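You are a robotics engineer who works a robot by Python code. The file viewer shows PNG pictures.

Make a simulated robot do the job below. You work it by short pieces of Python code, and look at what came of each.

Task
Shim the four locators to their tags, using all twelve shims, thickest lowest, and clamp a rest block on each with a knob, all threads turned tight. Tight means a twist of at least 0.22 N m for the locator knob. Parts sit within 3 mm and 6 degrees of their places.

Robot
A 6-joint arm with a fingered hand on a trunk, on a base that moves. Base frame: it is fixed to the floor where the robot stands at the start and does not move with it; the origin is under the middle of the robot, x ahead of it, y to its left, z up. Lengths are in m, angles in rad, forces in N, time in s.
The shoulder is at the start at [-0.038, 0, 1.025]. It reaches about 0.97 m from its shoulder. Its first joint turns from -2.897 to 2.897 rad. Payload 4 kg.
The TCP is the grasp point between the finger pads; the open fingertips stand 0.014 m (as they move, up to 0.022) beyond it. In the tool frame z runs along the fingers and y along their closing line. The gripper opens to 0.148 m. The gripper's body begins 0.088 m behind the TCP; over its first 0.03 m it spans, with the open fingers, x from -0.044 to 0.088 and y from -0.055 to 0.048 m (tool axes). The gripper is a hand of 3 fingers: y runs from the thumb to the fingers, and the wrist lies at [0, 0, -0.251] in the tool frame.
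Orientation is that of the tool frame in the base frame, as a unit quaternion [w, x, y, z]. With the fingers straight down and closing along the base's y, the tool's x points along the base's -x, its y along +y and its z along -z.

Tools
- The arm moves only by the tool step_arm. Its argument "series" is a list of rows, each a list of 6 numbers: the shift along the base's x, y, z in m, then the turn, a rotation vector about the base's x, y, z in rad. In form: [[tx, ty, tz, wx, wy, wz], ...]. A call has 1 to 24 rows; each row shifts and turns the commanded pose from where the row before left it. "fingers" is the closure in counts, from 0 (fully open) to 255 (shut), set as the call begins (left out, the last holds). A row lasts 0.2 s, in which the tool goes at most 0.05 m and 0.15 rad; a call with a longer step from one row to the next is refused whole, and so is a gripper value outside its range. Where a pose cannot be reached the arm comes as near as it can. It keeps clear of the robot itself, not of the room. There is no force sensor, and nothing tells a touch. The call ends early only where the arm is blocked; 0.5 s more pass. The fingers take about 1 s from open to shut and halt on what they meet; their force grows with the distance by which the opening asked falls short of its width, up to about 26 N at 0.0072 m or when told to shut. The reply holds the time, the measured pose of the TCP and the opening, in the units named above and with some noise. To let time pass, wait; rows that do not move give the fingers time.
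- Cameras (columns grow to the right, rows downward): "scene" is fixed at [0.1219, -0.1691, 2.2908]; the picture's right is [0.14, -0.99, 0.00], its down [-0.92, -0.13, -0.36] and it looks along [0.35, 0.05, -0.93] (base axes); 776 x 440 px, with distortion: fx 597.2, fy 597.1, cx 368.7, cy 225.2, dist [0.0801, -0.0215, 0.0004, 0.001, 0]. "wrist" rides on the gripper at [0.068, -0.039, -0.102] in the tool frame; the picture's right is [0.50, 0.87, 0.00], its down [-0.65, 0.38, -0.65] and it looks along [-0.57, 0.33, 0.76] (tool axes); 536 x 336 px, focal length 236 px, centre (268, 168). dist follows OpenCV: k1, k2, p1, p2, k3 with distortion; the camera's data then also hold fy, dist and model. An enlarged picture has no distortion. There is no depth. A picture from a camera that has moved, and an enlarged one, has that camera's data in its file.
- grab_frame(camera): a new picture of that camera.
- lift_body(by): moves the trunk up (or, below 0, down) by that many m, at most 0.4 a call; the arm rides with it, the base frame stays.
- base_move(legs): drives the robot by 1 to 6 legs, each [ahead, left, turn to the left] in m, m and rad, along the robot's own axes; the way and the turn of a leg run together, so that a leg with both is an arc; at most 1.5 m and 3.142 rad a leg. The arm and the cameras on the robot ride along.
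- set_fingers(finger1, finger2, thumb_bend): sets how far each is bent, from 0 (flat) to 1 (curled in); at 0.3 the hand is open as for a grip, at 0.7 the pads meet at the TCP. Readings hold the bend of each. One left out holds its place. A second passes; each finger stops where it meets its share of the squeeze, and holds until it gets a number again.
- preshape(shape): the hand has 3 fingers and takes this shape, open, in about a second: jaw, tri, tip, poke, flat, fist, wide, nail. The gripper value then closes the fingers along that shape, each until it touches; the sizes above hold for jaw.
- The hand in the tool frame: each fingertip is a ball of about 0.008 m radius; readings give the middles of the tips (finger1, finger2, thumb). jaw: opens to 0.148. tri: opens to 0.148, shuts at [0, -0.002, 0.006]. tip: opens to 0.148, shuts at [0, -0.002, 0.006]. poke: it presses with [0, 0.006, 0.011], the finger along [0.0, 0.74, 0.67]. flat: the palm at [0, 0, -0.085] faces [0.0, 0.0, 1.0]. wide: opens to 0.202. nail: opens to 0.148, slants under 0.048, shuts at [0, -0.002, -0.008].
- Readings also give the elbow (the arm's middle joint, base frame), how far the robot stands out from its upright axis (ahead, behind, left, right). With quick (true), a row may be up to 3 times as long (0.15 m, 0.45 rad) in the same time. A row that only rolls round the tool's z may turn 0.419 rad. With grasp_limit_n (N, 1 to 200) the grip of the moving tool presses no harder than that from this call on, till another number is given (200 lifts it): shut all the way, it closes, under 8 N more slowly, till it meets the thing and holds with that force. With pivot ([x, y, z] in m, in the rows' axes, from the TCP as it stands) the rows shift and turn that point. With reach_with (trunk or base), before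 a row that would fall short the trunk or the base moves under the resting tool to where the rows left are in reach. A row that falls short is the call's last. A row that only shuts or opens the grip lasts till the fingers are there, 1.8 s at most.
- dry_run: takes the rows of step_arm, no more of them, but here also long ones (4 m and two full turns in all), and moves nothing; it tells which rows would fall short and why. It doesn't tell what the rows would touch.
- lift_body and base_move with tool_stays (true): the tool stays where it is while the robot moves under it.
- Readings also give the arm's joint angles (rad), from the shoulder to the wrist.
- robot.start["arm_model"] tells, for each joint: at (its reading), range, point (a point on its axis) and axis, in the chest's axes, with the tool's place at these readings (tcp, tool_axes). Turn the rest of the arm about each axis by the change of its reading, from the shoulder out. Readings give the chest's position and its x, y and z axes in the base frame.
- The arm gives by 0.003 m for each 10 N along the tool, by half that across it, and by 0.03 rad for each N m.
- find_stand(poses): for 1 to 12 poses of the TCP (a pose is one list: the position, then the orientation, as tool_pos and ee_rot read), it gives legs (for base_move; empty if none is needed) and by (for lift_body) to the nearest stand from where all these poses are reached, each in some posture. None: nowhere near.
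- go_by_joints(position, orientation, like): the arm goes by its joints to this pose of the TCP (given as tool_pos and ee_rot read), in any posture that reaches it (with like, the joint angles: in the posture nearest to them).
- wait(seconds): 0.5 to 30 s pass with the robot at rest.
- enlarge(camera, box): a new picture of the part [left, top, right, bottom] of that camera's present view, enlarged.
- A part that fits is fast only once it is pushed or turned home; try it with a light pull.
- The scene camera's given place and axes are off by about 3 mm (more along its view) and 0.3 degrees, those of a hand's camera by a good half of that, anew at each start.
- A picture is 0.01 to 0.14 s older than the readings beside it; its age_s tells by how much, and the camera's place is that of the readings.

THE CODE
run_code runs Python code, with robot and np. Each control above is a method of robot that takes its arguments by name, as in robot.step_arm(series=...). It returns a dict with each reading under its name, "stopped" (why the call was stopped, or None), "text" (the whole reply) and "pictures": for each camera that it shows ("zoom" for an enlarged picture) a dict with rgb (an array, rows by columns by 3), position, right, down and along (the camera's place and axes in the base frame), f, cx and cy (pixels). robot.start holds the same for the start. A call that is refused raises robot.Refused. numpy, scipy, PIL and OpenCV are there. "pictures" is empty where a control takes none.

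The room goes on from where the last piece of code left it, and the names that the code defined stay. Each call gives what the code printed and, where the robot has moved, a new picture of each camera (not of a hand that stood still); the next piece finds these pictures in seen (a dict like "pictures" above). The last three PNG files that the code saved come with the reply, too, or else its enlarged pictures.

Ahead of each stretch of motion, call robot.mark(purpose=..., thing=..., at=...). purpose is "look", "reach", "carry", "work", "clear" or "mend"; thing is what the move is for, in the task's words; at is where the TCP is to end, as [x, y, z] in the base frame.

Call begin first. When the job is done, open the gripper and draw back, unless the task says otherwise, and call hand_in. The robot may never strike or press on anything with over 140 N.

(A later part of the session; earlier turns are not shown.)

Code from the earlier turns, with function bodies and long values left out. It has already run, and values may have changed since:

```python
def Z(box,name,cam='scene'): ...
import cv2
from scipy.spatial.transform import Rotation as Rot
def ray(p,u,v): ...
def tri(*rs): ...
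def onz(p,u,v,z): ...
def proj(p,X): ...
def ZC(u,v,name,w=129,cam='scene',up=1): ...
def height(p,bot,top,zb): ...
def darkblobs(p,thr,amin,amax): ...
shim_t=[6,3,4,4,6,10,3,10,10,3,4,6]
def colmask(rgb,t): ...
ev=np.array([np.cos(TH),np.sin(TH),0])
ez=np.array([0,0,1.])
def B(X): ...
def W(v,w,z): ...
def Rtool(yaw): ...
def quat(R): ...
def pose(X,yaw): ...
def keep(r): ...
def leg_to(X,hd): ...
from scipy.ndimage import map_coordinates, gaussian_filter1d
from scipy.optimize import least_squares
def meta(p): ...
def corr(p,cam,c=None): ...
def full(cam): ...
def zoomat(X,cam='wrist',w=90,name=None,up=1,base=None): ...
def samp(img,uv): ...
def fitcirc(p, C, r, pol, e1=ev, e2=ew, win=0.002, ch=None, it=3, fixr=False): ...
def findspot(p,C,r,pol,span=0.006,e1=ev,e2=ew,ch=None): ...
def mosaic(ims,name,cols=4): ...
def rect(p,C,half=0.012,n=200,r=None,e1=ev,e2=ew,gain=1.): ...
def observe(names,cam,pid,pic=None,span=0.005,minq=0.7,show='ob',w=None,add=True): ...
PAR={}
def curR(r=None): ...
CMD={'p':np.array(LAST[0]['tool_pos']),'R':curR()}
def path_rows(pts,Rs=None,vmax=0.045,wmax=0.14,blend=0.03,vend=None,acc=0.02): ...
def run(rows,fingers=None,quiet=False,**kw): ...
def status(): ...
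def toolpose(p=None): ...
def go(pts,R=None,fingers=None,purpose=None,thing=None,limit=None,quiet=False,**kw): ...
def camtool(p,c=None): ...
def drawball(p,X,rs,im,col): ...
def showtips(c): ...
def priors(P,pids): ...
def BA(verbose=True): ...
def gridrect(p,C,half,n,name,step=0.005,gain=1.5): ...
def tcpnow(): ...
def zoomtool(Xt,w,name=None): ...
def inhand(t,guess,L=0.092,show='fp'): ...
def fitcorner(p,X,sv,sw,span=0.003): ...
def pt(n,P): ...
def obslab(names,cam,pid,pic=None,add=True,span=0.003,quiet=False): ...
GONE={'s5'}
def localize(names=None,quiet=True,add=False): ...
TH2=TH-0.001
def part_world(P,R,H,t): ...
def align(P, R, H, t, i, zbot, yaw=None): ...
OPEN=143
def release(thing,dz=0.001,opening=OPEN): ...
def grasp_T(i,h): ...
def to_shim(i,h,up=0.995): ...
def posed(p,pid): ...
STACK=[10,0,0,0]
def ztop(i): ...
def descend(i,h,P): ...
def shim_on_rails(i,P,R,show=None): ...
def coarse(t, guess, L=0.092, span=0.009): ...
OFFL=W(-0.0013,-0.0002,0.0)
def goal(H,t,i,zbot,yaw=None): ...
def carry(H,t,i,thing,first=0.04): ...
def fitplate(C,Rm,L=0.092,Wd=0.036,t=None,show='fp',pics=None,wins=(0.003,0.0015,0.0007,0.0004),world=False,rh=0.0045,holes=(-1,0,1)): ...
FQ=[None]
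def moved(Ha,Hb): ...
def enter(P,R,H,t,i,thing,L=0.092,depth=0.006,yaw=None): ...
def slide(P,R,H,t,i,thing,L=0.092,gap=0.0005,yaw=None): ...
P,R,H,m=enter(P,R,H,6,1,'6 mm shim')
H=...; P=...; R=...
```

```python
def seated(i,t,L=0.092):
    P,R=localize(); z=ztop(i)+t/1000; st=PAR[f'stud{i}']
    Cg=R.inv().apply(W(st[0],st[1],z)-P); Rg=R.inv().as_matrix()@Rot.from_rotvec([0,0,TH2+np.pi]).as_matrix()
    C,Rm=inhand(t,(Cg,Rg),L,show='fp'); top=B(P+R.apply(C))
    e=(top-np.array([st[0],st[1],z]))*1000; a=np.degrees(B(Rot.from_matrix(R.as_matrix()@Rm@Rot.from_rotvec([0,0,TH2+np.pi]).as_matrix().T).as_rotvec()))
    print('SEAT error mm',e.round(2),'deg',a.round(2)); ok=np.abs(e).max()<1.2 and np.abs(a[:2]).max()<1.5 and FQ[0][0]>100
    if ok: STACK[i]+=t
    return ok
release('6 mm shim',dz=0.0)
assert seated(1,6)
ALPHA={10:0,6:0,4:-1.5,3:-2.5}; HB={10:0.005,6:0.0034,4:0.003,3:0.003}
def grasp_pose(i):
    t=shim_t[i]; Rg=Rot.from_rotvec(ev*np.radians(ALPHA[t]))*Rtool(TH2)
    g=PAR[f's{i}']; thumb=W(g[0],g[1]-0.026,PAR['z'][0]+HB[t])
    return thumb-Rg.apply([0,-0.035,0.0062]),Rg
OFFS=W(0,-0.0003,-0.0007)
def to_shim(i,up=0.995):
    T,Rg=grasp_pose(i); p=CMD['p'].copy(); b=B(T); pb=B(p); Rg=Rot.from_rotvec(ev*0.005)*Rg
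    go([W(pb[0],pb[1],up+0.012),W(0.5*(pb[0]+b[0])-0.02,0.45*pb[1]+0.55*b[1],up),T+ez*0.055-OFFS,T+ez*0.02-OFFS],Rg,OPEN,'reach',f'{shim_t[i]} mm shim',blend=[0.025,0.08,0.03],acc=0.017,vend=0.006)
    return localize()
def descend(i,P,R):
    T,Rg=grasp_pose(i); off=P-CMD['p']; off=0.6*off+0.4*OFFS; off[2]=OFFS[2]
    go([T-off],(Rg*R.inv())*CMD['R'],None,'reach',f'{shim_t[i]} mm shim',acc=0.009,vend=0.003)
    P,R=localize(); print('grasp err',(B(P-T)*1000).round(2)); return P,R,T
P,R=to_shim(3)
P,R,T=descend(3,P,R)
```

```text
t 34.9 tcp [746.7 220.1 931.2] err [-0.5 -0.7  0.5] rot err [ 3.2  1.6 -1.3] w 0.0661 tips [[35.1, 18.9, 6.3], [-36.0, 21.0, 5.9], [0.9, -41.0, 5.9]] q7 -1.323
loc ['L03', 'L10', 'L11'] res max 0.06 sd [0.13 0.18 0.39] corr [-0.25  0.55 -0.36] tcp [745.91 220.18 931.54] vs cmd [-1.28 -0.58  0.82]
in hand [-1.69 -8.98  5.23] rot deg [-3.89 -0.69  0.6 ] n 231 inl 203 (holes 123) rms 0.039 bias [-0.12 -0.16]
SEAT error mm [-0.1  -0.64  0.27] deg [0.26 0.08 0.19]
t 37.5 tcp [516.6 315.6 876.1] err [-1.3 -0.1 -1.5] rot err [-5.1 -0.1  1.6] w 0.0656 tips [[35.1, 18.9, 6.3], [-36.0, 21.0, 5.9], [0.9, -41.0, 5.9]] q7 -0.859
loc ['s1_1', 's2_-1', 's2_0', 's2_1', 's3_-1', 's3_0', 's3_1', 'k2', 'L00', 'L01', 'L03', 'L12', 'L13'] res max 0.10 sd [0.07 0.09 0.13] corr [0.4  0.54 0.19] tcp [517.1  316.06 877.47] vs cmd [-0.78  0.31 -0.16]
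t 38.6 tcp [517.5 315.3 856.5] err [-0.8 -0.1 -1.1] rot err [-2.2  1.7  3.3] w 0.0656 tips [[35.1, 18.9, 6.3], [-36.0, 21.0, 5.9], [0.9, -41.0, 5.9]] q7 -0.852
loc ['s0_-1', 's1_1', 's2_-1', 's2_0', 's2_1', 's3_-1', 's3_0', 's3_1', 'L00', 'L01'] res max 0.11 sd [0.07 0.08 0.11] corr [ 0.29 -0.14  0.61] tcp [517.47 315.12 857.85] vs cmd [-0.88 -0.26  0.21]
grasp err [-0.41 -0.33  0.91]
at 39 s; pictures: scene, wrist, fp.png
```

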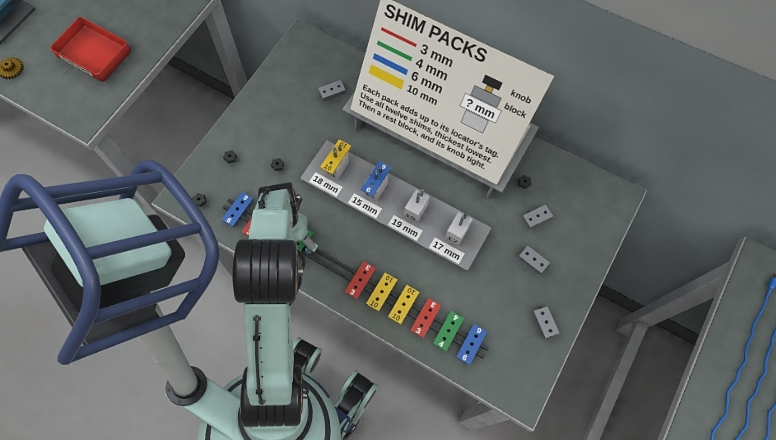

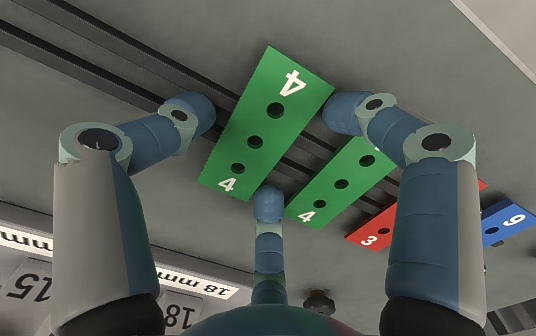

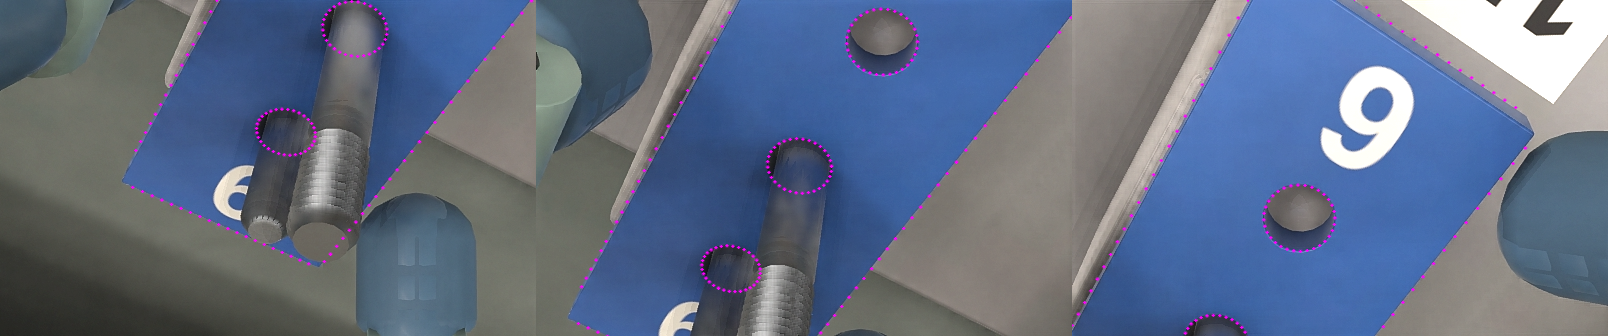

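```python
def grip_lift(i,P,T,loc,limit=10):
    t=shim_t[i]; d=T-P; d[2]=d[2] if abs(d[2])>0.0004 else 0; d[:2]*=0.5
    GONE.add(f's{i}')
    run([[*map(float,d),0,0,0],[0]*6,[0]*6],fingers=255,grasp_limit_n=limit)
    H=inhand(t,coarse(t,[0,-0.009,0.0085-t/1000]),show=None)
    st=PAR[f'stud{loc}']; robot.mark(purpose='carry',thing=f'{t} mm shim',at=[float(a) for a in W(st[0],st[1]+0.009,ztop(loc)+0.012)])
    run([[0,0,0.0012,0,0,0],[0,0,0.0006,0,0,0],[0,0,0.0012,0,0,0],[0,0,0.003,0,0,0],[0,0,0.006,0,0,0]])
    H2=inhand(t,coarse(t,H[0])); ok=H2[0][2]<H[0][2]+0.003 and FQ[0][0]>120
    print('held',ok); return H2,ok
H,ok=grip_lift(3,P,T,0)
```

```text
t 40.3 tcp [517.3 315.3 855.7] err [-1.2 -0.3 -1. ] rot err [-3.8  2.3  4.3] w 0.0454 tips [[19.9, 13.8, 4.8], [-21.0, 14.7, 4.4], [-0.6, -33.2, 5.8]] q7 -0.852
in hand [-0.67 -9.07  3.88] rot deg [-2.17  0.16 -0.26] n 322 inl 302 (holes 180) rms 0.039 bias [-0.03 -0.05]
t 41.7 tcp [517.5 314.5 867.3] err [-1.  -1.1 -1.4] rot err [-4.4  1.   2.8] w 0.0445 tips [[19.1, 13.1, 4.7], [-21.5, 12.3, 3.7], [-0.6, -33.2, 5.8]] q7 -0.859
in hand [ -1.12 -10.09   4.1 ] rot deg [-2.6   0.83  0.39] n 320 inl 297 (holes 173) rms 0.042 bias [-0.03 -0.03]
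held True
at 42 s; pictures: scene, wrist, fp.png
```

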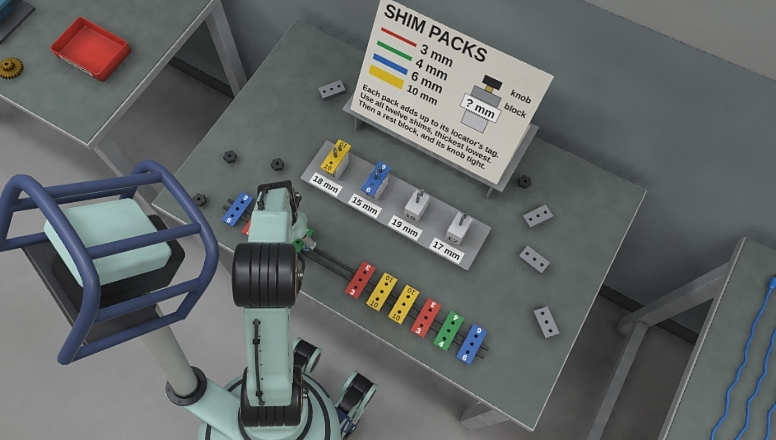

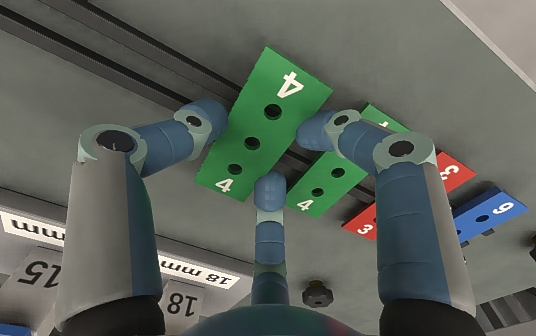

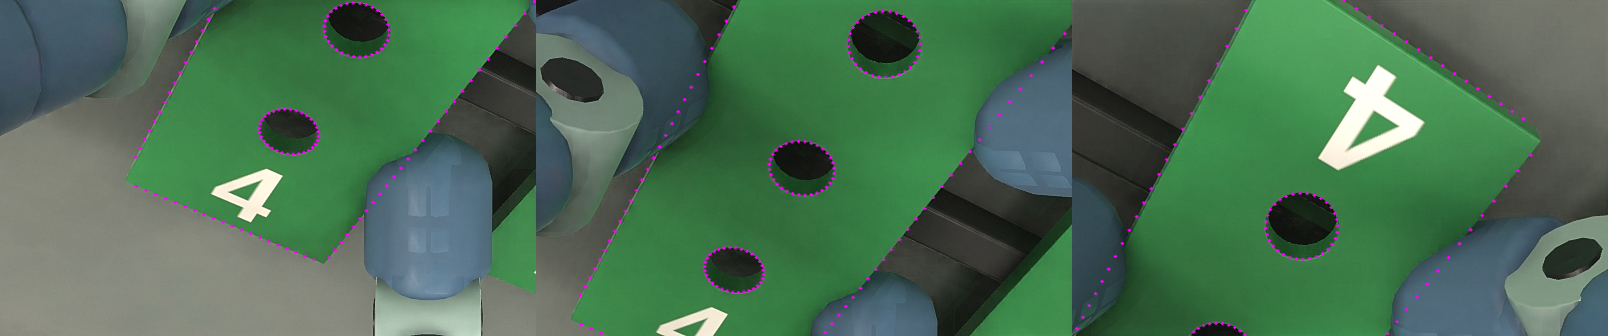

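```python
OFFL=W(-0.0007,-0.0003,-0.0004)
def place(H,t,i,thing,L=0.092,gap=0.003):
    carry(H,t,i,thing)
    P,R=localize();H0=H;H=inhand(t,coarse(t,H[0]),L); m=moved(H0,H); print('moved on the way %.2f mm %.2f deg'%m)
    assert FQ[0][0]>150 and m[0]<3 and m[1]<5
    P,R,H,m=enter(P,R,H,t,i,thing,L)
    assert m[0]<1.0 and m[1]<2
    return slide(P,R,H,t,i,thing,L,gap=gap)
P,R,H,gap=place(H,4,0,'4 mm shim')
```

```text
t 44.2 tcp [747.9 339.4 978.4] err [ 0.8 -2.7 -1.5] rot err [ 1.7 -4.9 -3.2] w 0.0449 tips [[19.1, 13.1, 4.7], [-22.9, 11.8, 5.4], [0.4, -33.3, 6.0]] q7 -1.122
loc ['k2', 'stud1', 'L00', 'L01'] res max 0.15 sd [0.12 0.12 0.11] corr [0.06 0.67 0.02] tcp [747.3  340.01 980.25] vs cmd [ 0.28 -2.09  0.3 ]
in hand [ -1.57 -10.6    4.43] rot deg [-2.36  1.1   0.78] n 322 inl 267 (holes 148) rms 0.041 bias [-0.06 -0.01]
moved on the way 0.75 mm 0.53 deg
part underside vs stud top [ 1.42 -2.31  4.39] rot err deg [-0.12 -0.02 -0.62]
t 45.3 tcp [744.6 342.9 969.5] err [-0.8 -1.4 -0.1] rot err [-0.3 -5.2 -0.3] w 0.0449 tips [[19.1, 13.1, 4.7], [-22.9, 11.8, 5.4], [0.4, -33.3, 6.0]] q7 -1.127
loc ['k2', 'L00', 'L01'] res max 0.06 sd [0.12 0.14 0.27] corr [-0.46 -0.32  0.14] tcp [745.74 343.05 969.35] vs cmd [ 0.25 -1.32 -0.24]
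in hand [ -1.53 -10.64   4.32] rot deg [-2.34  1.2   0.74] n 329 inl 276 (holes 161) rms 0.044 bias [-0.09 -0.02]
moved in hand 0.13 mm 0.11 deg
part underside vs stud top [-0.04  0.72 -6.39] rot err deg [-0.15  0.09  0.24]
t 46.6 tcp [744.2 342.3 937.5] err [-1.4 -1.3 -1.2] rot err [-1.9 -3.3  5.4] w 0.0449 tips [[19.1, 13.1, 4.7], [-22.9, 11.8, 5.4], [0.4, -33.3, 6.0]] q7 -1.122
loc ['k2', 'L00', 'L01'] res max 0.12 sd [0.12 0.14 0.25] corr [ 0.03 -0.37 -0.45] tcp [745.35 342.76 938.17] vs cmd [-0.22 -0.87 -0.51]
in hand [ -1.74 -10.73   4.19] rot deg [-2.23  1.2   0.8 ] n 276 inl 251 (holes 131) rms 0.046 bias [-0.13 -0.02]
moved in hand 0.26 mm 0.12 deg gap to seat 2.88 xy [-0.21  0.35]
at 47 s; pictures: scene, wrist, fp.png
```

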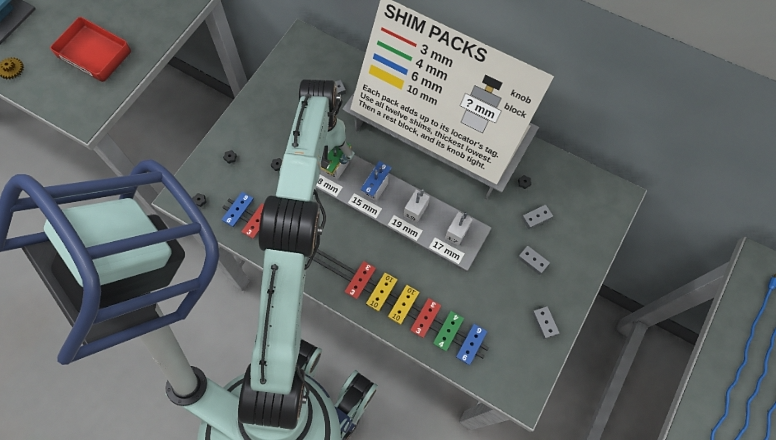

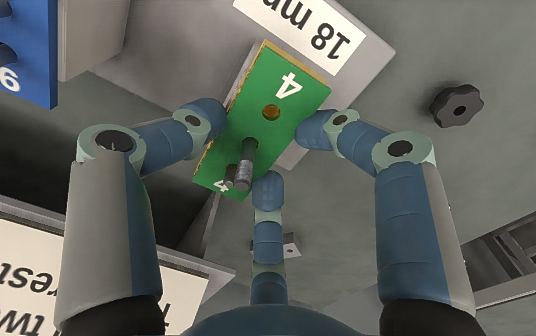

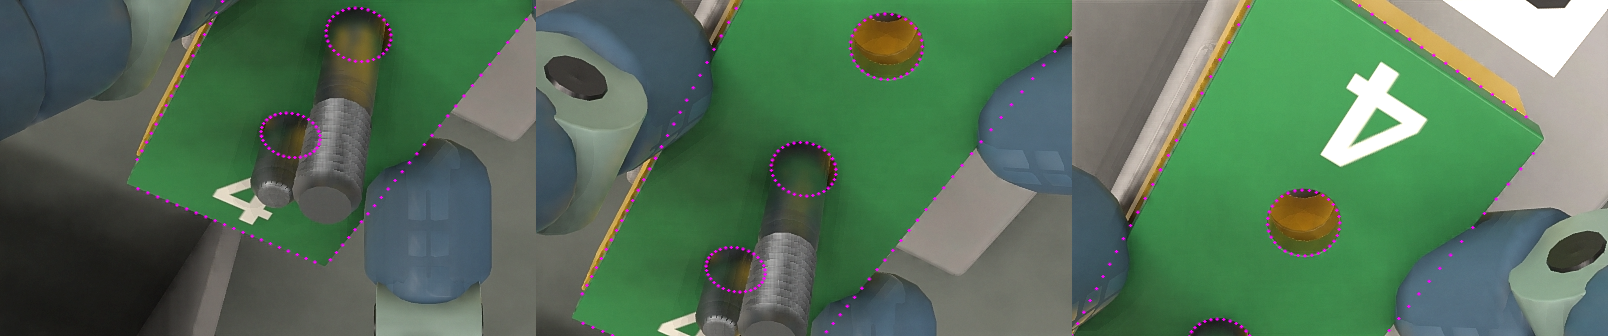

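```python
OFFS=W(-0.0005,-0.0002,-0.0002)
release('4 mm shim',dz=0.001)
assert seated(0,4)
P,R=to_shim(2)
P,R,T=descend(2,P,R)
assert np.abs(B(P-T)).max()<0.0016
H,ok=grip_lift(2,P,T,0)
assert ok
P,R,H,gap=place(H,4,0,'4 mm shim')
T0,_=grasp_pose(0); print(robot.dry_run(series=[[*map(float,T0+ez*0.1-CMD['p']),0,0,0],[0,0,-0.1,0,0,0]])['text'])
```

```text
t 47.5 tcp [745.1 343.  936.5] err [-0.5 -0.6 -1.2] rot err [-1.3 -3.3  4.1] w 0.0666 tips [[32.5, 20.2, 6.2], [-33.2, 19.1, 6.0], [0.1, -44.4, 6.6]] q7 -1.122
loc ['k2', 'L00', 'L01'] res max 0.04 sd [0.12 0.14 0.25] corr [ 0.61  1.08 -0.14] tcp [745.23 342.59 937.1 ] vs cmd [-0.33 -1.05 -0.58]
in hand [ -1.68 -11.37   6.37] rot deg [-2.46  1.23  0.67] n 275 inl 248 (holes 129) rms 0.047 bias [-0.13 -0.12]
SEAT error mm [-0.34 -0.54 -0.35] deg [0.07 0.14 0.32]
t 50.2 tcp [517.1 377.1 875.7] err [-1.1 -0.6 -1.4] rot err [-1.5 -3.5  1.7] w 0.0642 tips [[34.7, 19.6, 5.9], [-34.6, 20.1, 5.7], [0.3, -41.2, 6.1]] q7 -0.728
loc ['s0_1', 's1_0', 's1_1', 's2_-1', 's2_0', 's2_1', 'k0', 'L00', 'L01', 'L10', 'L11'] res max 0.06 sd [0.06 0.07 0.09] corr [-0.06  0.2   0.61] tcp [517.88 377.8  877.19] vs cmd [-0.39  0.12  0.06]
t 51.1 tcp [517.8 376.1 855.4] err [-0.5 -1.3 -1.7] rot err [ 1.9 -5.4  3.5] w 0.0642 tips [[34.7, 19.6, 5.9], [-34.6, 20.1, 5.7], [0.3, -41.2, 6.1]] q7 -0.719
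loc ['s1_-1', 's1_0', 's1_1', 's2_-1', 's2_0', 's2_1', 'L00', 'L01', 'L10', 'L11'] res max 0.06 sd [0.07 0.08 0.1 ] corr [-0.43  0.22  0.51] tcp [517.99 377.09 857.38] vs cmd [-0.23 -0.4   0.25]
grasp err [ 0.21 -0.39  0.45]
t 53.2 tcp [517.7 376.5 855.7] err [-0.4 -1.1 -1. ] rot err [ 3.2 -6.   3.9] w 0.0437 tips [[21.5, 14.0, 3.8], [-20.5, 13.8, 3.7], [0.1, -31.9, 5.7]] q7 -0.719
in hand [ 0.41 -9.02  4.63] rot deg [-2.77  0.13  0.31] n 309 inl 278 (holes 167) rms 0.039 bias [-0.03 -0.04]
t 54.6 tcp [518.7 378.  866.9] err [ 0.6  0.4 -1.8] rot err [-1.3  0.9  3.1] w 0.0436 tips [[21.3, 13.6, 5.2], [-22.5, 13.3, 4.6], [-0.3, -33.1, 6.0]] q7 -0.73
in hand [ 0.25 -9.52  4.89] rot deg [-2.58  0.55  0.44] n 313 inl 280 (holes 158) rms 0.040 bias [-0.03 -0.03]
held True
t 57.3 tcp [747.8 340.8 980.6] err [-0.6 -0.8 -0.2] rot err [-3.4 -3.9 -4.1] w 0.0434 tips [[21.3, 13.6, 5.2], [-21.2, 12.9, 4.8], [-0.3, -33.1, 6.0]] q7 -1.124
loc ['k2', 'L00', 'L01'] res max 0.06 sd [0.13 0.15 0.3 ] corr [-0.93  0.63  0.08] tcp [747.58 340.63 981.52] vs cmd [-0.81 -0.94  0.73]
in hand [ 0.1  -9.48  4.98] rot deg [-2.53  0.51  0.54] n 314 inl 273 (holes 155) rms 0.043 bias [-0.07 -0.02]
moved on the way 0.18 mm 0.12 deg
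part underside vs stud top [ 0.03 -0.63  5.08] rot err deg [-0.23 -0.26 -0.34]
t 58.4 tcp [747.  340.4 969.6] err [-1.4 -1.7 -0.1] rot err [ 2.2 -2.9 -0.2] w 0.0434 tips [[21.3, 13.6, 5.2], [-21.2, 12.9, 4.8], [-0.3, -33.1, 6.0]] q7 -1.136
loc ['k2', 'L00', 'L01'] res max 0.14 sd [0.13 0.14 0.28] corr [-0.18  0.17  0.22] tcp [748.02 340.97 969.72] vs cmd [-0.33 -1.2  -0.03]
in hand [ 0.1  -9.49  5.  ] rot deg [-2.47  0.53  0.52] n 319 inl 279 (holes 159) rms 0.045 bias [-0.08 -0.01]
moved in hand 0.02 mm 0.06 deg
part underside vs stud top [ 0.51 -0.23 -6.83] rot err deg [0.25 0.06 0.24]
t 59.8 tcp [747.8 341.2 942.6] err [-0.  -1.2 -0.6] rot err [ 4.8 -0.3  3.8] w 0.044 tips [[21.3, 13.6, 5.2], [-21.2, 12.9, 4.8], [-0.3, -33.1, 6.0]] q7 -1.129
loc ['k2', 'L00', 'L01'] res max 0.15 sd [0.12 0.14 0.27] corr [0.5  0.08 0.32] tcp [748.17 342.37 943.36] vs cmd [ 0.3  -0.06  0.14]
in hand [ 0.2  -9.72  4.65] rot deg [-2.16  0.62  0.45] n 265 inl 234 (holes 117) rms 0.043 bias [-0.15 -0.05]
moved in hand 0.43 mm 0.33 deg gap to seat 3.50 xy [0.54 0.92]
every row is in reach
fingertips at the last pose, as now bent (base frame): [[0.655, 0.283, 0.852], [0.695, 0.266, 0.852], [0.657, 0.232, 0.853]]
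at 60 s; pictures: scene, wrist, fp.png
```

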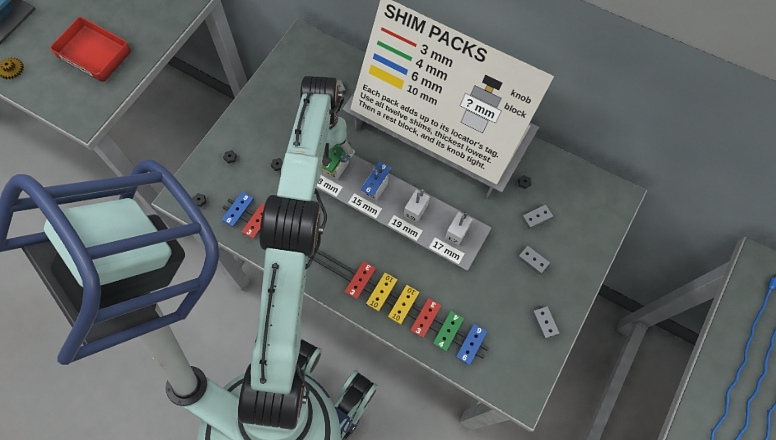

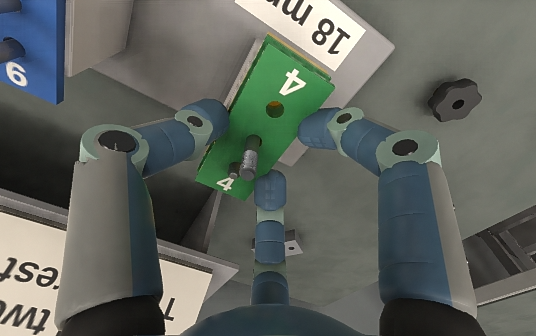

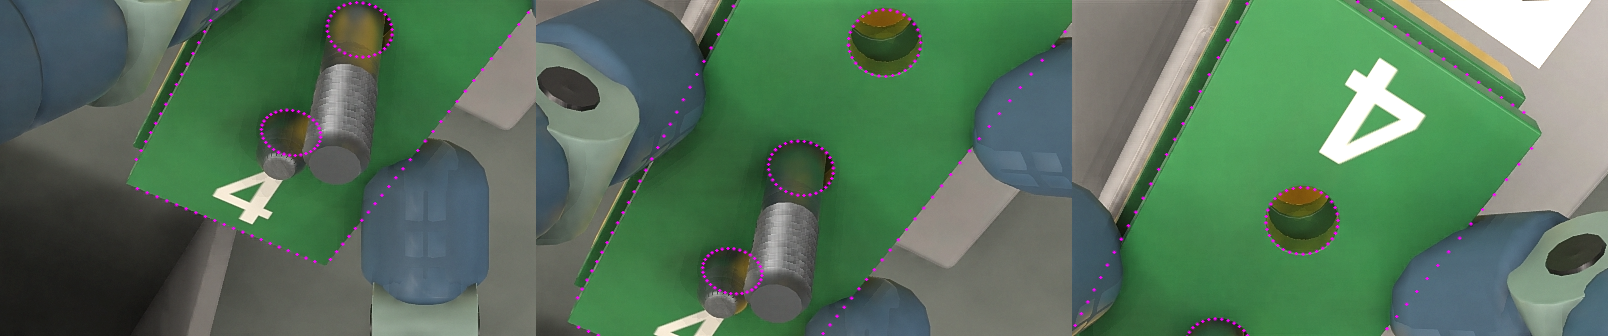

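```python
release('4 mm shim',dz=0.001)
assert seated(0,4)
ALPHA[6]=-0.7
def fetch(i,loc,gap=0.003):
    P,R=to_shim(i)
    P,R,T=descend(i,P,R)
    assert np.abs(B(P-T)).max()<0.0018
    H,ok=grip_lift(i,P,T,loc)
    assert ok
    return place(H,shim_t[i],loc,f'{shim_t[i]} mm shim',gap=gap)
P,R,H,gap=fetch(0,1)
```

```text
t 60.7 tcp [749.6 342.7 941.5] err [ 1.7  0.3 -0.7] rot err [ 6.7 -0.1  2.1] w 0.0655 tips [[32.1, 20.4, 6.5], [-32.8, 19.6, 5.4], [-0.2, -42.7, 6.1]] q7 -1.129
loc ['k2', 'L00', 'L01'] res max 0.03 sd [0.12 0.14 0.25] corr [0.22 0.22 0.1 ] tcp [748.19 342.17 941.98] vs cmd [ 0.33 -0.26 -0.23]
in hand [  0.36 -10.65   6.71] rot deg [0.2  1.05 0.27] n 307 inl 260 (holes 126) rms 0.046 bias [-0.08  0.19]
SEAT error mm [ 0.43 -0.27  0.09] deg [-2.43  0.68  0.38]
Traceback (most recent call last):
  File "code47", line 3, in <module>
    assert seated(0,4)
           ~~~~~~^^^^^
AssertionError
at 61 s; pictures: scene, wrist, fp.png
```

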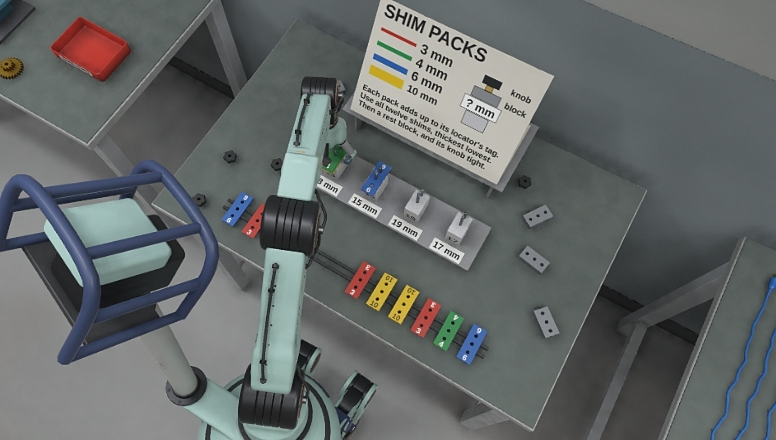

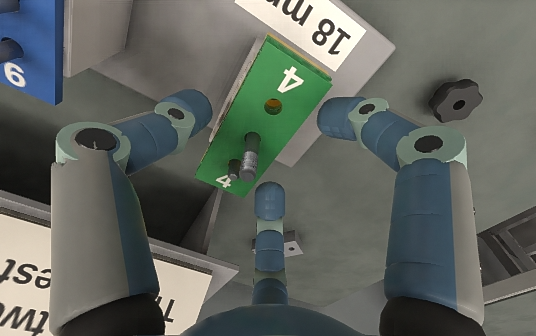

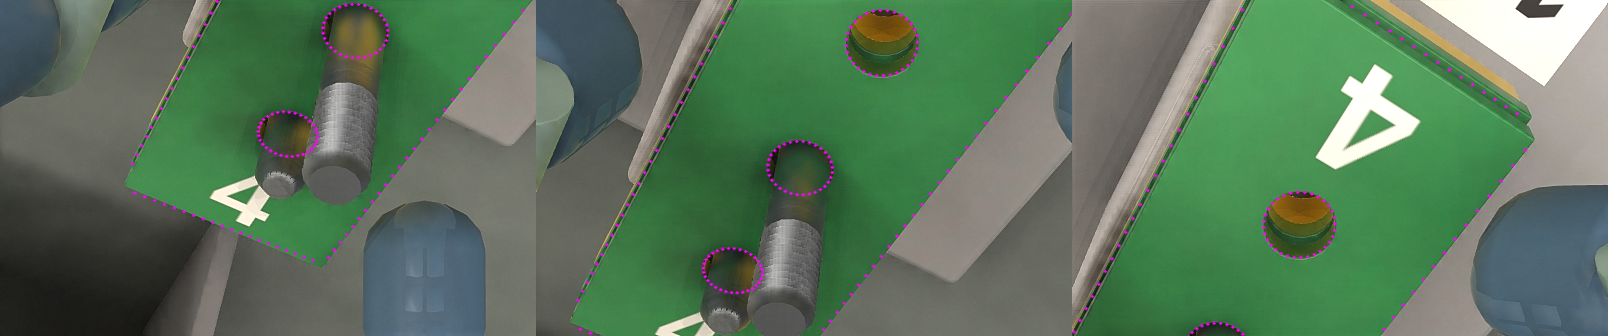

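```python
def seated(i,t,L=0.092):
    P,R=localize(); z=ztop(i)+t/1000; st=PAR[f'stud{i}']
    Cg=R.inv().apply(W(st[0],st[1],z)-P); Rg=R.inv().as_matrix()@Rot.from_rotvec([0,0,TH2+np.pi]).as_matrix()
    pics=[zoomtool(Cg+Rg[:,0]*s,135) for s in (-L*0.33,0,L*0.33)]
    C,Rm,info=fitplate(Cg,Rg,L=L,t=t,pics=pics,wins=(0.001,0.0006,0.0004,0.0003)); top=B(P+R.apply(C))
    e=(top-np.array([st[0],st[1],z]))*1000; a=np.degrees(B(Rot.from_matrix(R.as_matrix()@Rm@Rot.from_rotvec([0,0,TH2+np.pi]).as_matrix().T).as_rotvec()))
    print('SEAT error mm',e.round(2),'deg',a.round(2),info); ok=np.abs(e).max()<1.2 and np.abs(a[:2]).max()<2.5 and FQ[0][0]>120
    if ok: STACK[i]+=t
    return ok
assert seated(0,4)
ALPHA[6]=-0.7
def fetch(i,loc,gap=0.003):
    P,R=to_shim(i)
    P,R,T=descend(i,P,R)
    assert np.abs(B(P-T)).max()<0.0018
    H,ok=grip_lift(i,P,T,loc)
    assert ok
    return place(H,shim_t[i],loc,f'{shim_t[i]} mm shim',gap=gap)
P,R,H,gap=fetch(0,1)
```

```text
loc ['k2', 'L00', 'L01'] res max 0.03 sd [0.12 0.14 0.25] corr [0.22 0.22 0.1 ] tcp [748.19 342.17 941.98] vs cmd [ 0.33 -0.26 -0.23]
SEAT error mm [ 0.58 -0.22 -0.14] deg [-2.12  0.52  0.33] n 296 inl 243 (holes 128) rms 0.040 bias [-0.08  0.19]
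t 63.2 tcp [517.9 500.6 877.2] err [-0.2 -1.  -0.8] rot err [-4.  -1.2  1.6] w 0.0653 tips [[35.3, 19.5, 5.6], [-33.8, 19.8, 5.3], [-0.3, -40.7, 6.0]] q7 -0.564
loc ['s0_-1', 's0_0', 's0_1', 's1_-1', 's1_0', 's1_1', 'k1', 'k2', 'L00', 'L01'] res max 0.06 sd [0.07 0.07 0.1 ] corr [0.08 0.6  0.32] tcp [518.39 501.56 878.57] vs cmd [ 0.27 -0.08  0.55]
t 64.1 tcp [517.9 500.5 856. ] err [ 0.2 -1.  -2. ] rot err [-2.  -3.1  3.2] w 0.0653 tips [[35.3, 19.5, 5.6], [-33.8, 19.8, 5.3], [-0.3, -40.7, 6.0]] q7 -0.559
loc ['s0_-1', 's0_0', 's0_1', 's1_-1', 's1_0', 'k1', 'L00', 'L01'] res max 0.10 sd [0.07 0.07 0.11] corr [-0.3   0.49  0.41] tcp [517.79 500.9  857.64] vs cmd [ 0.13 -0.67 -0.39]
grasp err [ 0.17 -0.54 -0.19]
t 65.8 tcp [517.7 500.6 856.2] err [ 0.2 -1.3 -1.8] rot err [-1.4 -3.3  3.7] w 0.0453 tips [[20.0, 14.8, 4.5], [-19.7, 15.4, 3.8], [0.0, -31.8, 5.9]] q7 -0.559
in hand [-0.07 -8.91  2.7 ] rot deg [-2.   -0.28  0.46] n 259 inl 232 (holes 163) rms 0.042 bias [-0.03 -0.08]
t 67.3 tcp [517.  500.  869.6] err [-0.6 -1.8 -0.4] rot err [-0.2 -2.6  3.2] w 0.0451 tips [[20.9, 12.6, 4.5], [-21.2, 12.6, 3.9], [0.8, -32.7, 5.8]] q7 -0.56
in hand [ -0.1  -10.08   3.09] rot deg [-2.24  0.09  0.39] n 254 inl 225 (holes 160) rms 0.043 bias [-0.02 -0.09]
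held True
t 70.2 tcp [746.8 222.1 979.1] err [-1.5  0.1 -1.5] rot err [ 0.3  1.4 -3.8] w 0.0452 tips [[20.9, 12.6, 4.5], [-21.2, 12.6, 3.9], [0.8, -32.7, 5.8]] q7 -1.339
loc ['L00', 'L01', 'L02', 'L03', 'L10', 'L11'] res max 0.07 sd [0.12 0.13 0.22] corr [ 0.47 -0.46 -0.08] tcp [748.15 221.12 979.88] vs cmd [-0.14 -0.92 -0.77]
in hand [ -0.33 -10.08   3.19] rot deg [-2.33 -0.12  0.48] n 254 inl 234 (holes 174) rms 0.045 bias [-0.06 -0.05]
moved on the way 0.25 mm 0.24 deg
part underside vs stud top [ 0.76 -0.61  3.53] rot err deg [ 0.11 -0.13 -0.3 ]
t 71.4 tcp [745.6 220.4 969.4] err [-1.9 -2.3 -1.7] rot err [ 0.8 -0.7 -1.1] w 0.0452 tips [[20.9, 12.6, 4.5], [-21.2, 12.6, 3.9], [0.8, -32.7, 5.8]] q7 -1.344
loc ['k2', 'stud1', 'L00', 'L01', 'L02', 'L03', 'L10', 'L11'] res max 0.11 sd [0.11 0.09 0.16] corr [-0.81  0.05 -0.2 ] tcp [746.73 221.69 971.02] vs cmd [-0.77 -0.97 -0.08]
in hand [ -0.37 -10.05   3.25] rot deg [-2.34 -0.14  0.5 ] n 253 inl 227 (holes 169) rms 0.044 bias [-0.05 -0.04]
moved in hand 0.09 mm 0.03 deg
part underside vs stud top [-0.53 -0.02 -5.39] rot err deg [ 0.05 -0.15  0.15]
t 72.7 tcp [746.9 221.7 937. ] err [-1.2 -1.  -1.5] rot err [ 2.9 -3.7  1.7] w 0.0452 tips [[20.9, 12.6, 4.5], [-21.2, 12.6, 3.9], [0.8, -32.7, 5.8]] q7 -1.34
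loc ['L00', 'L02', 'L03', 'L10', 'L11'] res max 0.09 sd [0.11 0.13 0.23] corr [-0.55  0.2  -1.14] tcp [747.95 221.81 938.94] vs cmd [-0.13 -0.88  0.41]
in hand [ -0.44 -10.05   3.18] rot deg [-2.34 -0.06  0.53] n 200 inl 178 (holes 118) rms 0.046 bias [-0.15 -0.12]
moved in hand 0.09 mm 0.09 deg gap to seat 3.55 xy [0.75 0.11]
at 73 s; pictures: scene, wrist, fp.png
```

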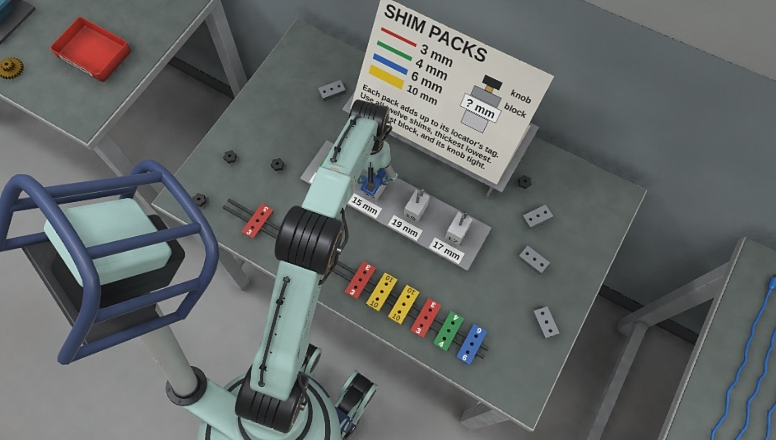

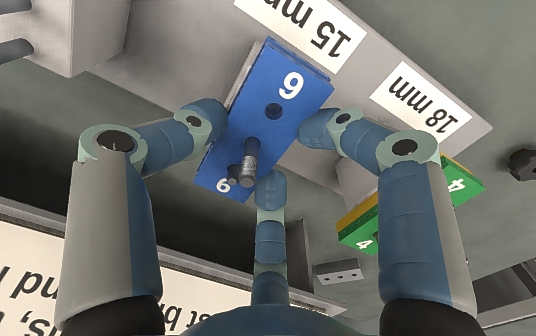

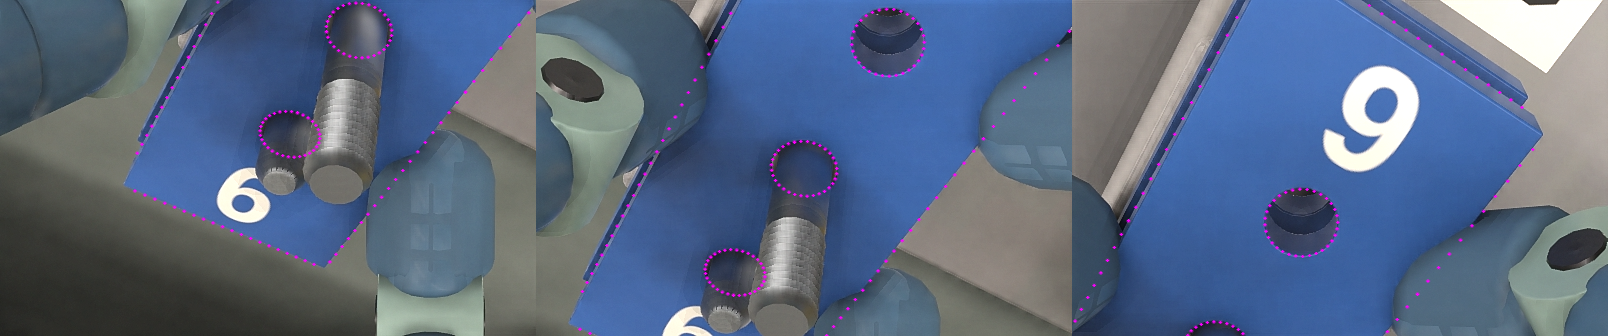

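```python
release('6 mm shim',dz=0.001)
assert seated(1,6)
HB[3]=0.0027; OFFS=W(-0.0002,-0.0004,0.0)
P,R=to_shim(1)
P,R,T=descend(1,P,R)
assert np.abs(B(P-T)).max()<0.0016
H,ok=grip_lift(1,P,T,1)
```

```text
t 73.6 tcp [746.6 221.6 936.3] err [-1.5 -1.1 -1.2] rot err [ 3.5 -3.5  1.3] w 0.0663 tips [[31.9, 19.0, 5.4], [-31.9, 18.5, 5.2], [-0.3, -43.6, 5.8]] q7 -1.339
loc ['L00', 'L03', 'L10', 'L11'] res max 0.13 sd [0.11 0.13 0.24] corr [-0.45 -0.12 -0.36] tcp [747.84 221.75 937.82] vs cmd [-0.24 -0.94  0.3 ]
SEAT error mm [ 0.58 -0.59 -0.48] deg [ 0.3  -0.03  0.37] n 258 inl 234 (holes 124) rms 0.042 bias [-0.15 -0.19]
t 76.5 tcp [517.3 439.1 875.4] err [-0.6 -0.9 -0.6] rot err [-1.8 -1.6  3.9] w 0.0656 tips [[35.5, 20.9, 6.1], [-34.8, 20.4, 6.3], [-0.5, -41.3, 5.8]] q7 -0.611
loc ['s1_-1', 's1_0', 's1_1', 'k1', 'k2', 'L02'] res max 0.10 sd [0.09 0.09 0.13] corr [1.26 0.42 0.37] tcp [516.99 440.08 875.98] vs cmd [-0.92  0.08 -0.04]
t 77.2 tcp [517.4 438.7 855.7] err [-1.  -1.  -0.3] rot err [ 1.7 -2.8 -2.6] w 0.0656 tips [[35.7, 20.6, 5.9], [-34.8, 20.4, 6.3], [-0.5, -41.3, 5.8]] q7 -0.599
loc ['s1_-1', 's1_0', 's1_1', 'k0', 'k1', 'k2'] res max 0.05 sd [0.08 0.08 0.11] corr [ 1.27 -0.5   0.29] tcp [518.29 439.31 856.79] vs cmd [-0.04 -0.4   0.77]
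grasp err [ 0.59 -0.29  0.77]
t 78.9 tcp [517.8 438.2 855.8] err [-0.2 -1.7  0.6] rot err [ 3.8 -3.7 -2.3] w 0.0468 tips [[20.8, 15.1, 3.8], [-20.6, 15.0, 4.4], [1.2, -32.4, 6.0]] q7 -0.599
in hand [ 0.34 -8.55  4.21] rot deg [-2.7   0.15  0.11] n 319 inl 281 (holes 165) rms 0.037 bias [-0.03 -0.04]
t 80.3 tcp [516.3 439.7 866. ] err [-1.7 -0.2 -1.2] rot err [ 1.9 -2.9 -4.1] w 0.0439 tips [[18.9, 14.3, 4.0], [-17.3, 14.3, 4.2], [1.2, -32.4, 6.0]] q7 -0.6
in hand [ 0.35 -9.02  4.65] rot deg [-3.43  0.55 -0.06] n 311 inl 268 (holes 147) rms 0.043 bias [-0.03 -0.03]
held True
at 80 s; pictures: scene, wrist, fp.png
```

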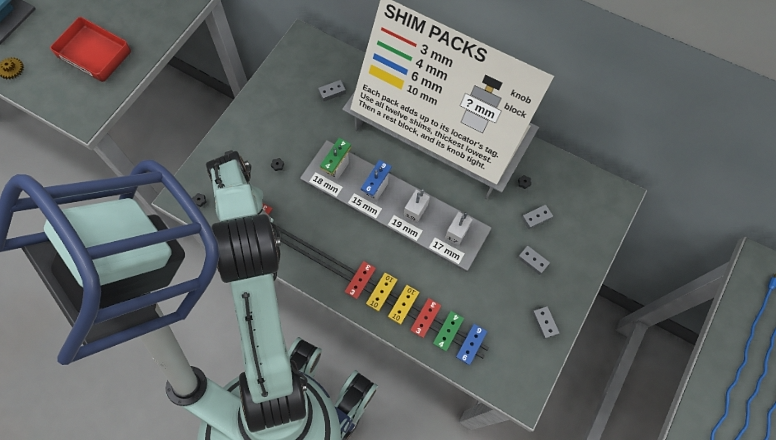

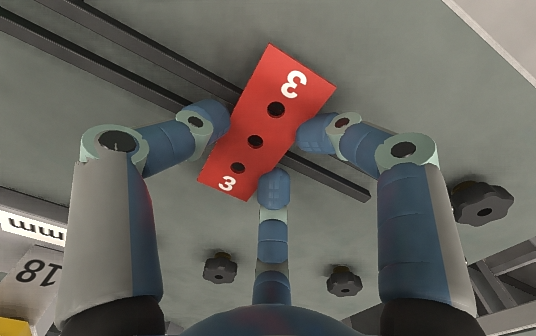

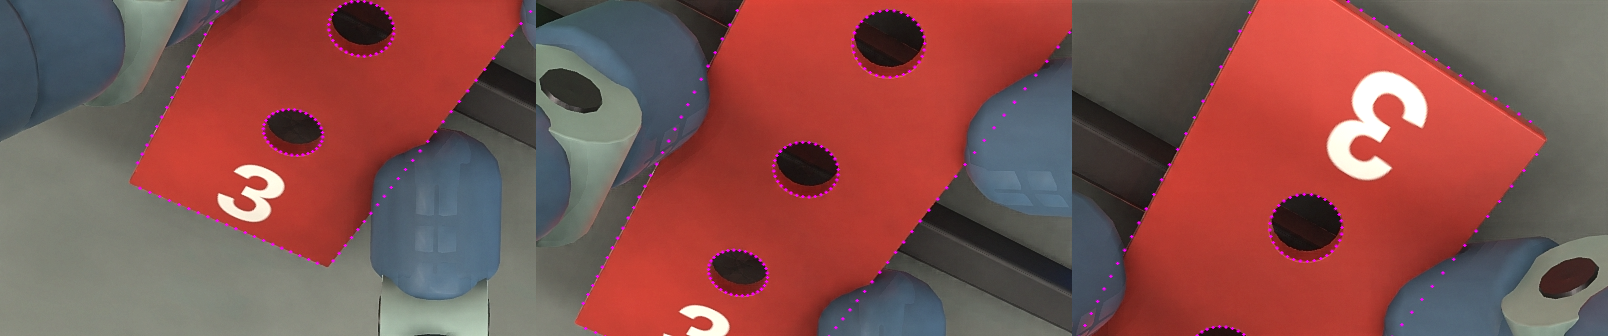

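```python
OFFL=W(-0.0002,-0.0008,-0.0002)
P,R,H,gap=place(H,3,1,'3 mm shim')
```

```text
t 83.1 tcp [748.4 218.7 978.3] err [ 0.1 -2.9 -0.6] rot err [ 2.8  1.2 -3.1] w 0.044 tips [[17.1, 13.7, 3.2], [-17.0, 14.0, 3.7], [-0.1, -33.2, 6.8]] q7 -1.318
loc ['stud2', 'L00', 'L01', 'L02', 'L03', 'L10', 'L11'] res max 0.10 sd [0.09 0.12 0.11] corr [-0.74 -1.03 -0.07] tcp [747.95 219.45 979.24] vs cmd [-0.33 -2.17  0.38]
in hand [ 0.14 -8.89  4.57] rot deg [-4.19 -0.55 -0.16] n 309 inl 254 (holes 137) rms 0.048 bias [-0.07  0.01]
moved on the way 0.26 mm 1.35 deg
part underside vs stud top [ 0.1  -1.18  4.63] rot err deg [ 0.93 -1.03 -0.05]
t 84.2 tcp [747.8 221.2 968.1] err [-0.5 -1.7  0. ] rot err [-0.4 -0.9 -4.1] w 0.044 tips [[17.1, 13.7, 3.2], [-17.0, 14.0, 3.7], [-0.1, -33.2, 6.8]] q7 -1.302
loc ['k2', 'L00', 'L01', 'L02', 'L03', 'L10', 'L11'] res max 0.07 sd [0.11 0.1  0.19] corr [-0.15 -0.37  1.09] tcp [747.56 221.62 968.99] vs cmd [-0.73 -1.3   0.91]
in hand [ 0.18 -8.99  4.45] rot deg [-4.23 -0.5  -0.17] n 303 inl 249 (holes 134) rms 0.046 bias [-0.06 -0.  ]
moved in hand 0.15 mm 0.07 deg
part underside vs stud top [-0.44  0.77 -5.32] rot err deg [-0.15 -0.07 -0.03]
t 85.7 tcp [747.  221.4 940.3] err [-1.7 -0.7 -1.2] rot err [-1.7 -1.7 -5.4] w 0.044 tips [[17.1, 13.7, 3.2], [-17.0, 14.0, 3.7], [0.5, -31.8, 5.8]] q7 -1.295
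loc ['L00', 'L01', 'L02', 'L03', 'L10', 'L11'] res max 0.08 sd [0.11 0.12 0.2 ] corr [-1.18 -0.09  0.59] tcp [747.63 221.39 941.51] vs cmd [-1.11 -0.74  0.05]
in hand [ 0.22 -8.99  4.29] rot deg [-4.12 -0.28 -0.24] n 255 inl 227 (holes 108) rms 0.049 bias [-0.13 -0.03]
moved in hand 0.17 mm 0.26 deg gap to seat 2.31 xy [-0.43  0.55]
at 86 s; pictures: scene, wrist, fp.png
```

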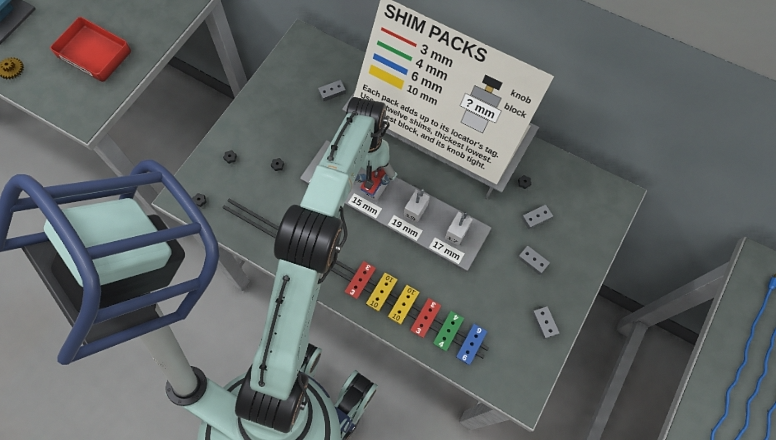

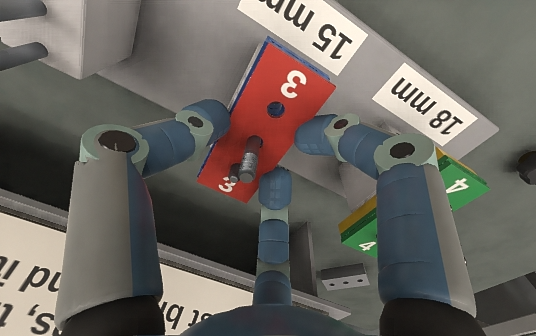

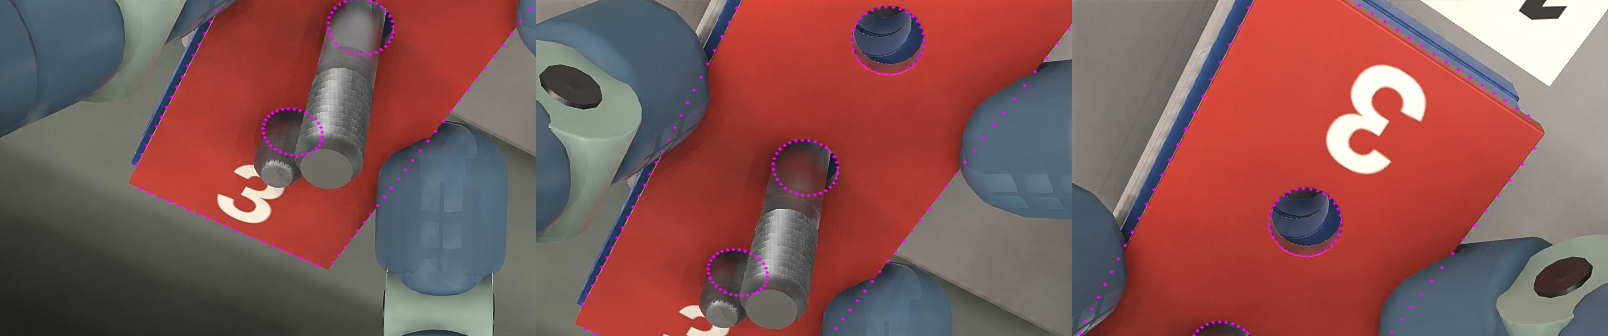

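```python
release('3 mm shim',dz=0.0005)
assert seated(1,3)
HB[10]=0.0058; ALPHA[10]=0
P,R=to_shim(8)
P,R=localize(add=True); BA(('wrist','z','stud','s8')); P,R=localize()
P,R,T=descend(8,P,R)
assert np.abs(B(P-T)).max()<0.0018
H,ok=grip_lift(8,P,T,3)
assert ok
carry(H,10,3,'10 mm shim')
P,R=localize(add=True); BA(('wrist','z','stud')); P,R=localize(); H=inhand(10,coarse(10,H[0])); align(P,R,H,10,3,0.97)
```

```text
t 87.0 tcp [747.  221.4 939.8] err [-1.7 -0.7 -1.2] rot err [-1.7 -1.8 -5.4] w 0.0649 tips [[34.7, 20.1, 5.6], [-33.5, 19.6, 5.8], [0.1, -40.7, 6.3]] q7 -1.295
loc ['L00', 'L03', 'L10', 'L11'] res max 0.09 sd [0.11 0.13 0.24] corr [-1.26 -0.13  0.28] tcp [747.65 221.38 940.71] vs cmd [-1.08 -0.75 -0.26]
SEAT error mm [-0.62 -0.42 -0.02] deg [-0.02  0.15  0.57] n 280 inl 253 (holes 107) rms 0.037 bias [-0.06 -0.04]
t 89.7 tcp [517.3   4.7 880.3] err [-1.2 -1.1 -0.4] rot err [ 1.6 -0.4  1.3] w 0.065 tips [[34.7, 20.1, 5.6], [-35.4, 19.7, 6.0], [0.1, -40.7, 6.3]] q7 -2.016
loc ['s6_0', 's6_1', 's7_-1', 's7_0', 's7_1', 's8_-1', 's8_0', 's8_1', 's9_-1', 's9_0', 's9_1', 's10_1', 'L12', 'L13', 'L20', 'L22', 'L23', 'L30', 'L31'] res max 0.08 sd [0.05 0.07 0.08] corr [-0.67  0.38  0.87] tcp [517.52   5.15 881.04] vs cmd [-0.92 -0.59  0.39]
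loc ['s6_0', 's6_1', 's7_-1', 's7_0', 's7_1', 's8_-1', 's8_0', 's8_1', 's9_-1', 's9_0', 's9_1', 's10_1', 'L12', 'L13', 'L20', 'L22', 'L23', 'L30', 'L31'] res max 0.07 sd [0.05 0.07 0.08] corr [-0.67  0.38  0.87] tcp [517.52   5.15 881.04] vs cmd [-0.92 -0.59  0.39]
rms wrist 0.037 scene 0.056 max 0.13 L11 ('scene', 0)
s8 [518.66  -3.85   2.56] [0.57 0.4  2.36]
stud0 [747.56 331.75 967.76] [0.58 0.38 0.72]
stud1 [747.93 211.75 967.45] [0.55 0.38 0.71]
stud2 [748.34  91.76 967.43] [0.56 0.39 0.68]
stud3 [748.76 -28.25 967.48] [0.66 0.41 1.  ]
z [848.42 858.62 862.29] [0.64 0.72 0.65]
wrist [-1.02  0.38 -0.25 -0.24  2.38 -1.94] [0.22 0.47 0.69 0.57 0.7  0.73]
zl [858.76] [0.65]
loc ['s6_0', 's6_1', 's7_-1', 's7_0', 's7_1', 's8_-1', 's8_0', 's8_1', 's9_-1', 's9_0', 's9_1', 's10_1', 'L12', 'L13', 'L20', 'L22', 'L23', 'L30', 'L31'] res max 0.05 sd [0.05 0.07 0.07] corr [-0.2   0.23  0.63] tcp [518.     4.99 880.81] vs cmd [-0.44 -0.74  0.16]
t 90.8 tcp [518.6   4.9 858.8] err [-0.5 -0.9 -1.6] rot err [ 1.5 -2.6  2.5] w 0.065 tips [[34.7, 20.1, 5.6], [-35.4, 19.7, 6.0], [0.1, -40.7, 6.3]] q7 -2.009
loc ['s6_1', 's7_-1', 's7_0', 's7_1', 's8_-1', 's8_0', 's8_1', 's9_-1', 's9_0', 'L13', 'L20', 'L22', 'L23', 'L30', 'L31'] res max 0.08 sd [0.06 0.09 0.09] corr [ 0.2  -0.41 -0.21] tcp [518.68   4.85 860.45] vs cmd [-0.36 -0.9   0.03]
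grasp err [-0.02 -0.3   0.03]
t 92.3 tcp [518.4   5.  858.8] err [-0.6 -1.  -1.6] rot err [ 1.5 -2.5  3.3] w 0.0457 tips [[19.1, 15.0, 4.3], [-20.4, 14.9, 4.6], [-0.6, -32.4, 6.2]] q7 -2.009
in hand [-0.93 -8.82  1.81] rot deg [-0.8   0.22  0.09] n 317 inl 308 (holes 191) rms 0.037 bias [-0.03 -0.03]
t 93.8 tcp [518.1   5.2 870.6] err [-0.9 -0.7 -1.8] rot err [ 1.  -5.   0.7] w 0.0455 tips [[21.0, 11.6, 4.5], [-20.5, 12.8, 4.2], [0.2, -34.5, 6.4]] q7 -2.005
in hand [ -0.97 -10.83   2.21] rot deg [-1.73  0.06 -0.27] n 301 inl 296 (holes 181) rms 0.033 bias [-0.03 -0.03]
held True
t 96.3 tcp [747.1 -17.  983.6] err [-0.9 -0.4  0. ] rot err [4.3 2.1 0.3] w 0.0441 tips [[17.2, 13.8, 2.1], [-18.5, 13.6, 3.6], [-0.3, -32.5, 6.3]] q7 -1.813
loc ['b1_-1', 'b1_0', 'b1_1', 'L12', 'L13', 'L20', 'L21', 'L22', 'L23', 'L30', 'L31'] res max 0.09 sd [0.1  0.14 0.08] corr [ 0.37  0.72 -0.68] tcp [747.6  -16.67 984.57] vs cmd [-0.45 -0.11  1.01]
rms wrist 0.036 scene 0.059 max 0.13 L11 ('scene', 0)
stud0 [747.61 331.65 967.8 ] [0.58 0.38 0.71]
stud1 [747.92 211.63 967.49] [0.55 0.38 0.71]
stud2 [748.26  91.63 967.5 ] [0.56 0.38 0.68]
stud3 [748.61 -28.4  967.58] [0.64 0.4  0.99]
z [848.45 858.65 862.32] [0.64 0.71 0.65]
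wrist [-0.94  0.37 -0.22 -0.3   1.83 -1.56] [0.21 0.47 0.69 0.54 0.64 0.67]
zl [858.81] [0.65]
loc ['b1_-1', 'b1_0', 'b1_1', 'L12', 'L13', 'L20', 'L21', 'L22', 'L23', 'L30', 'L31'] res max 0.04 sd [0.1  0.12 0.08] corr [ 0.23  0.53 -0.59] tcp [747.45 -16.83 984.66] vs cmd [-0.6  -0.28  1.1 ]
in hand [-1.21 -9.39  1.93] rot deg [-2.51  0.45  0.18] n 311 inl 302 (holes 187) rms 0.034 bias [-0.03 -0.03]
part underside vs stud top [-0.09  2.3   5.39] rot err deg [ 1.01  0.5  -0.46]
at 96 s; pictures: scene, wrist, fp.png
```

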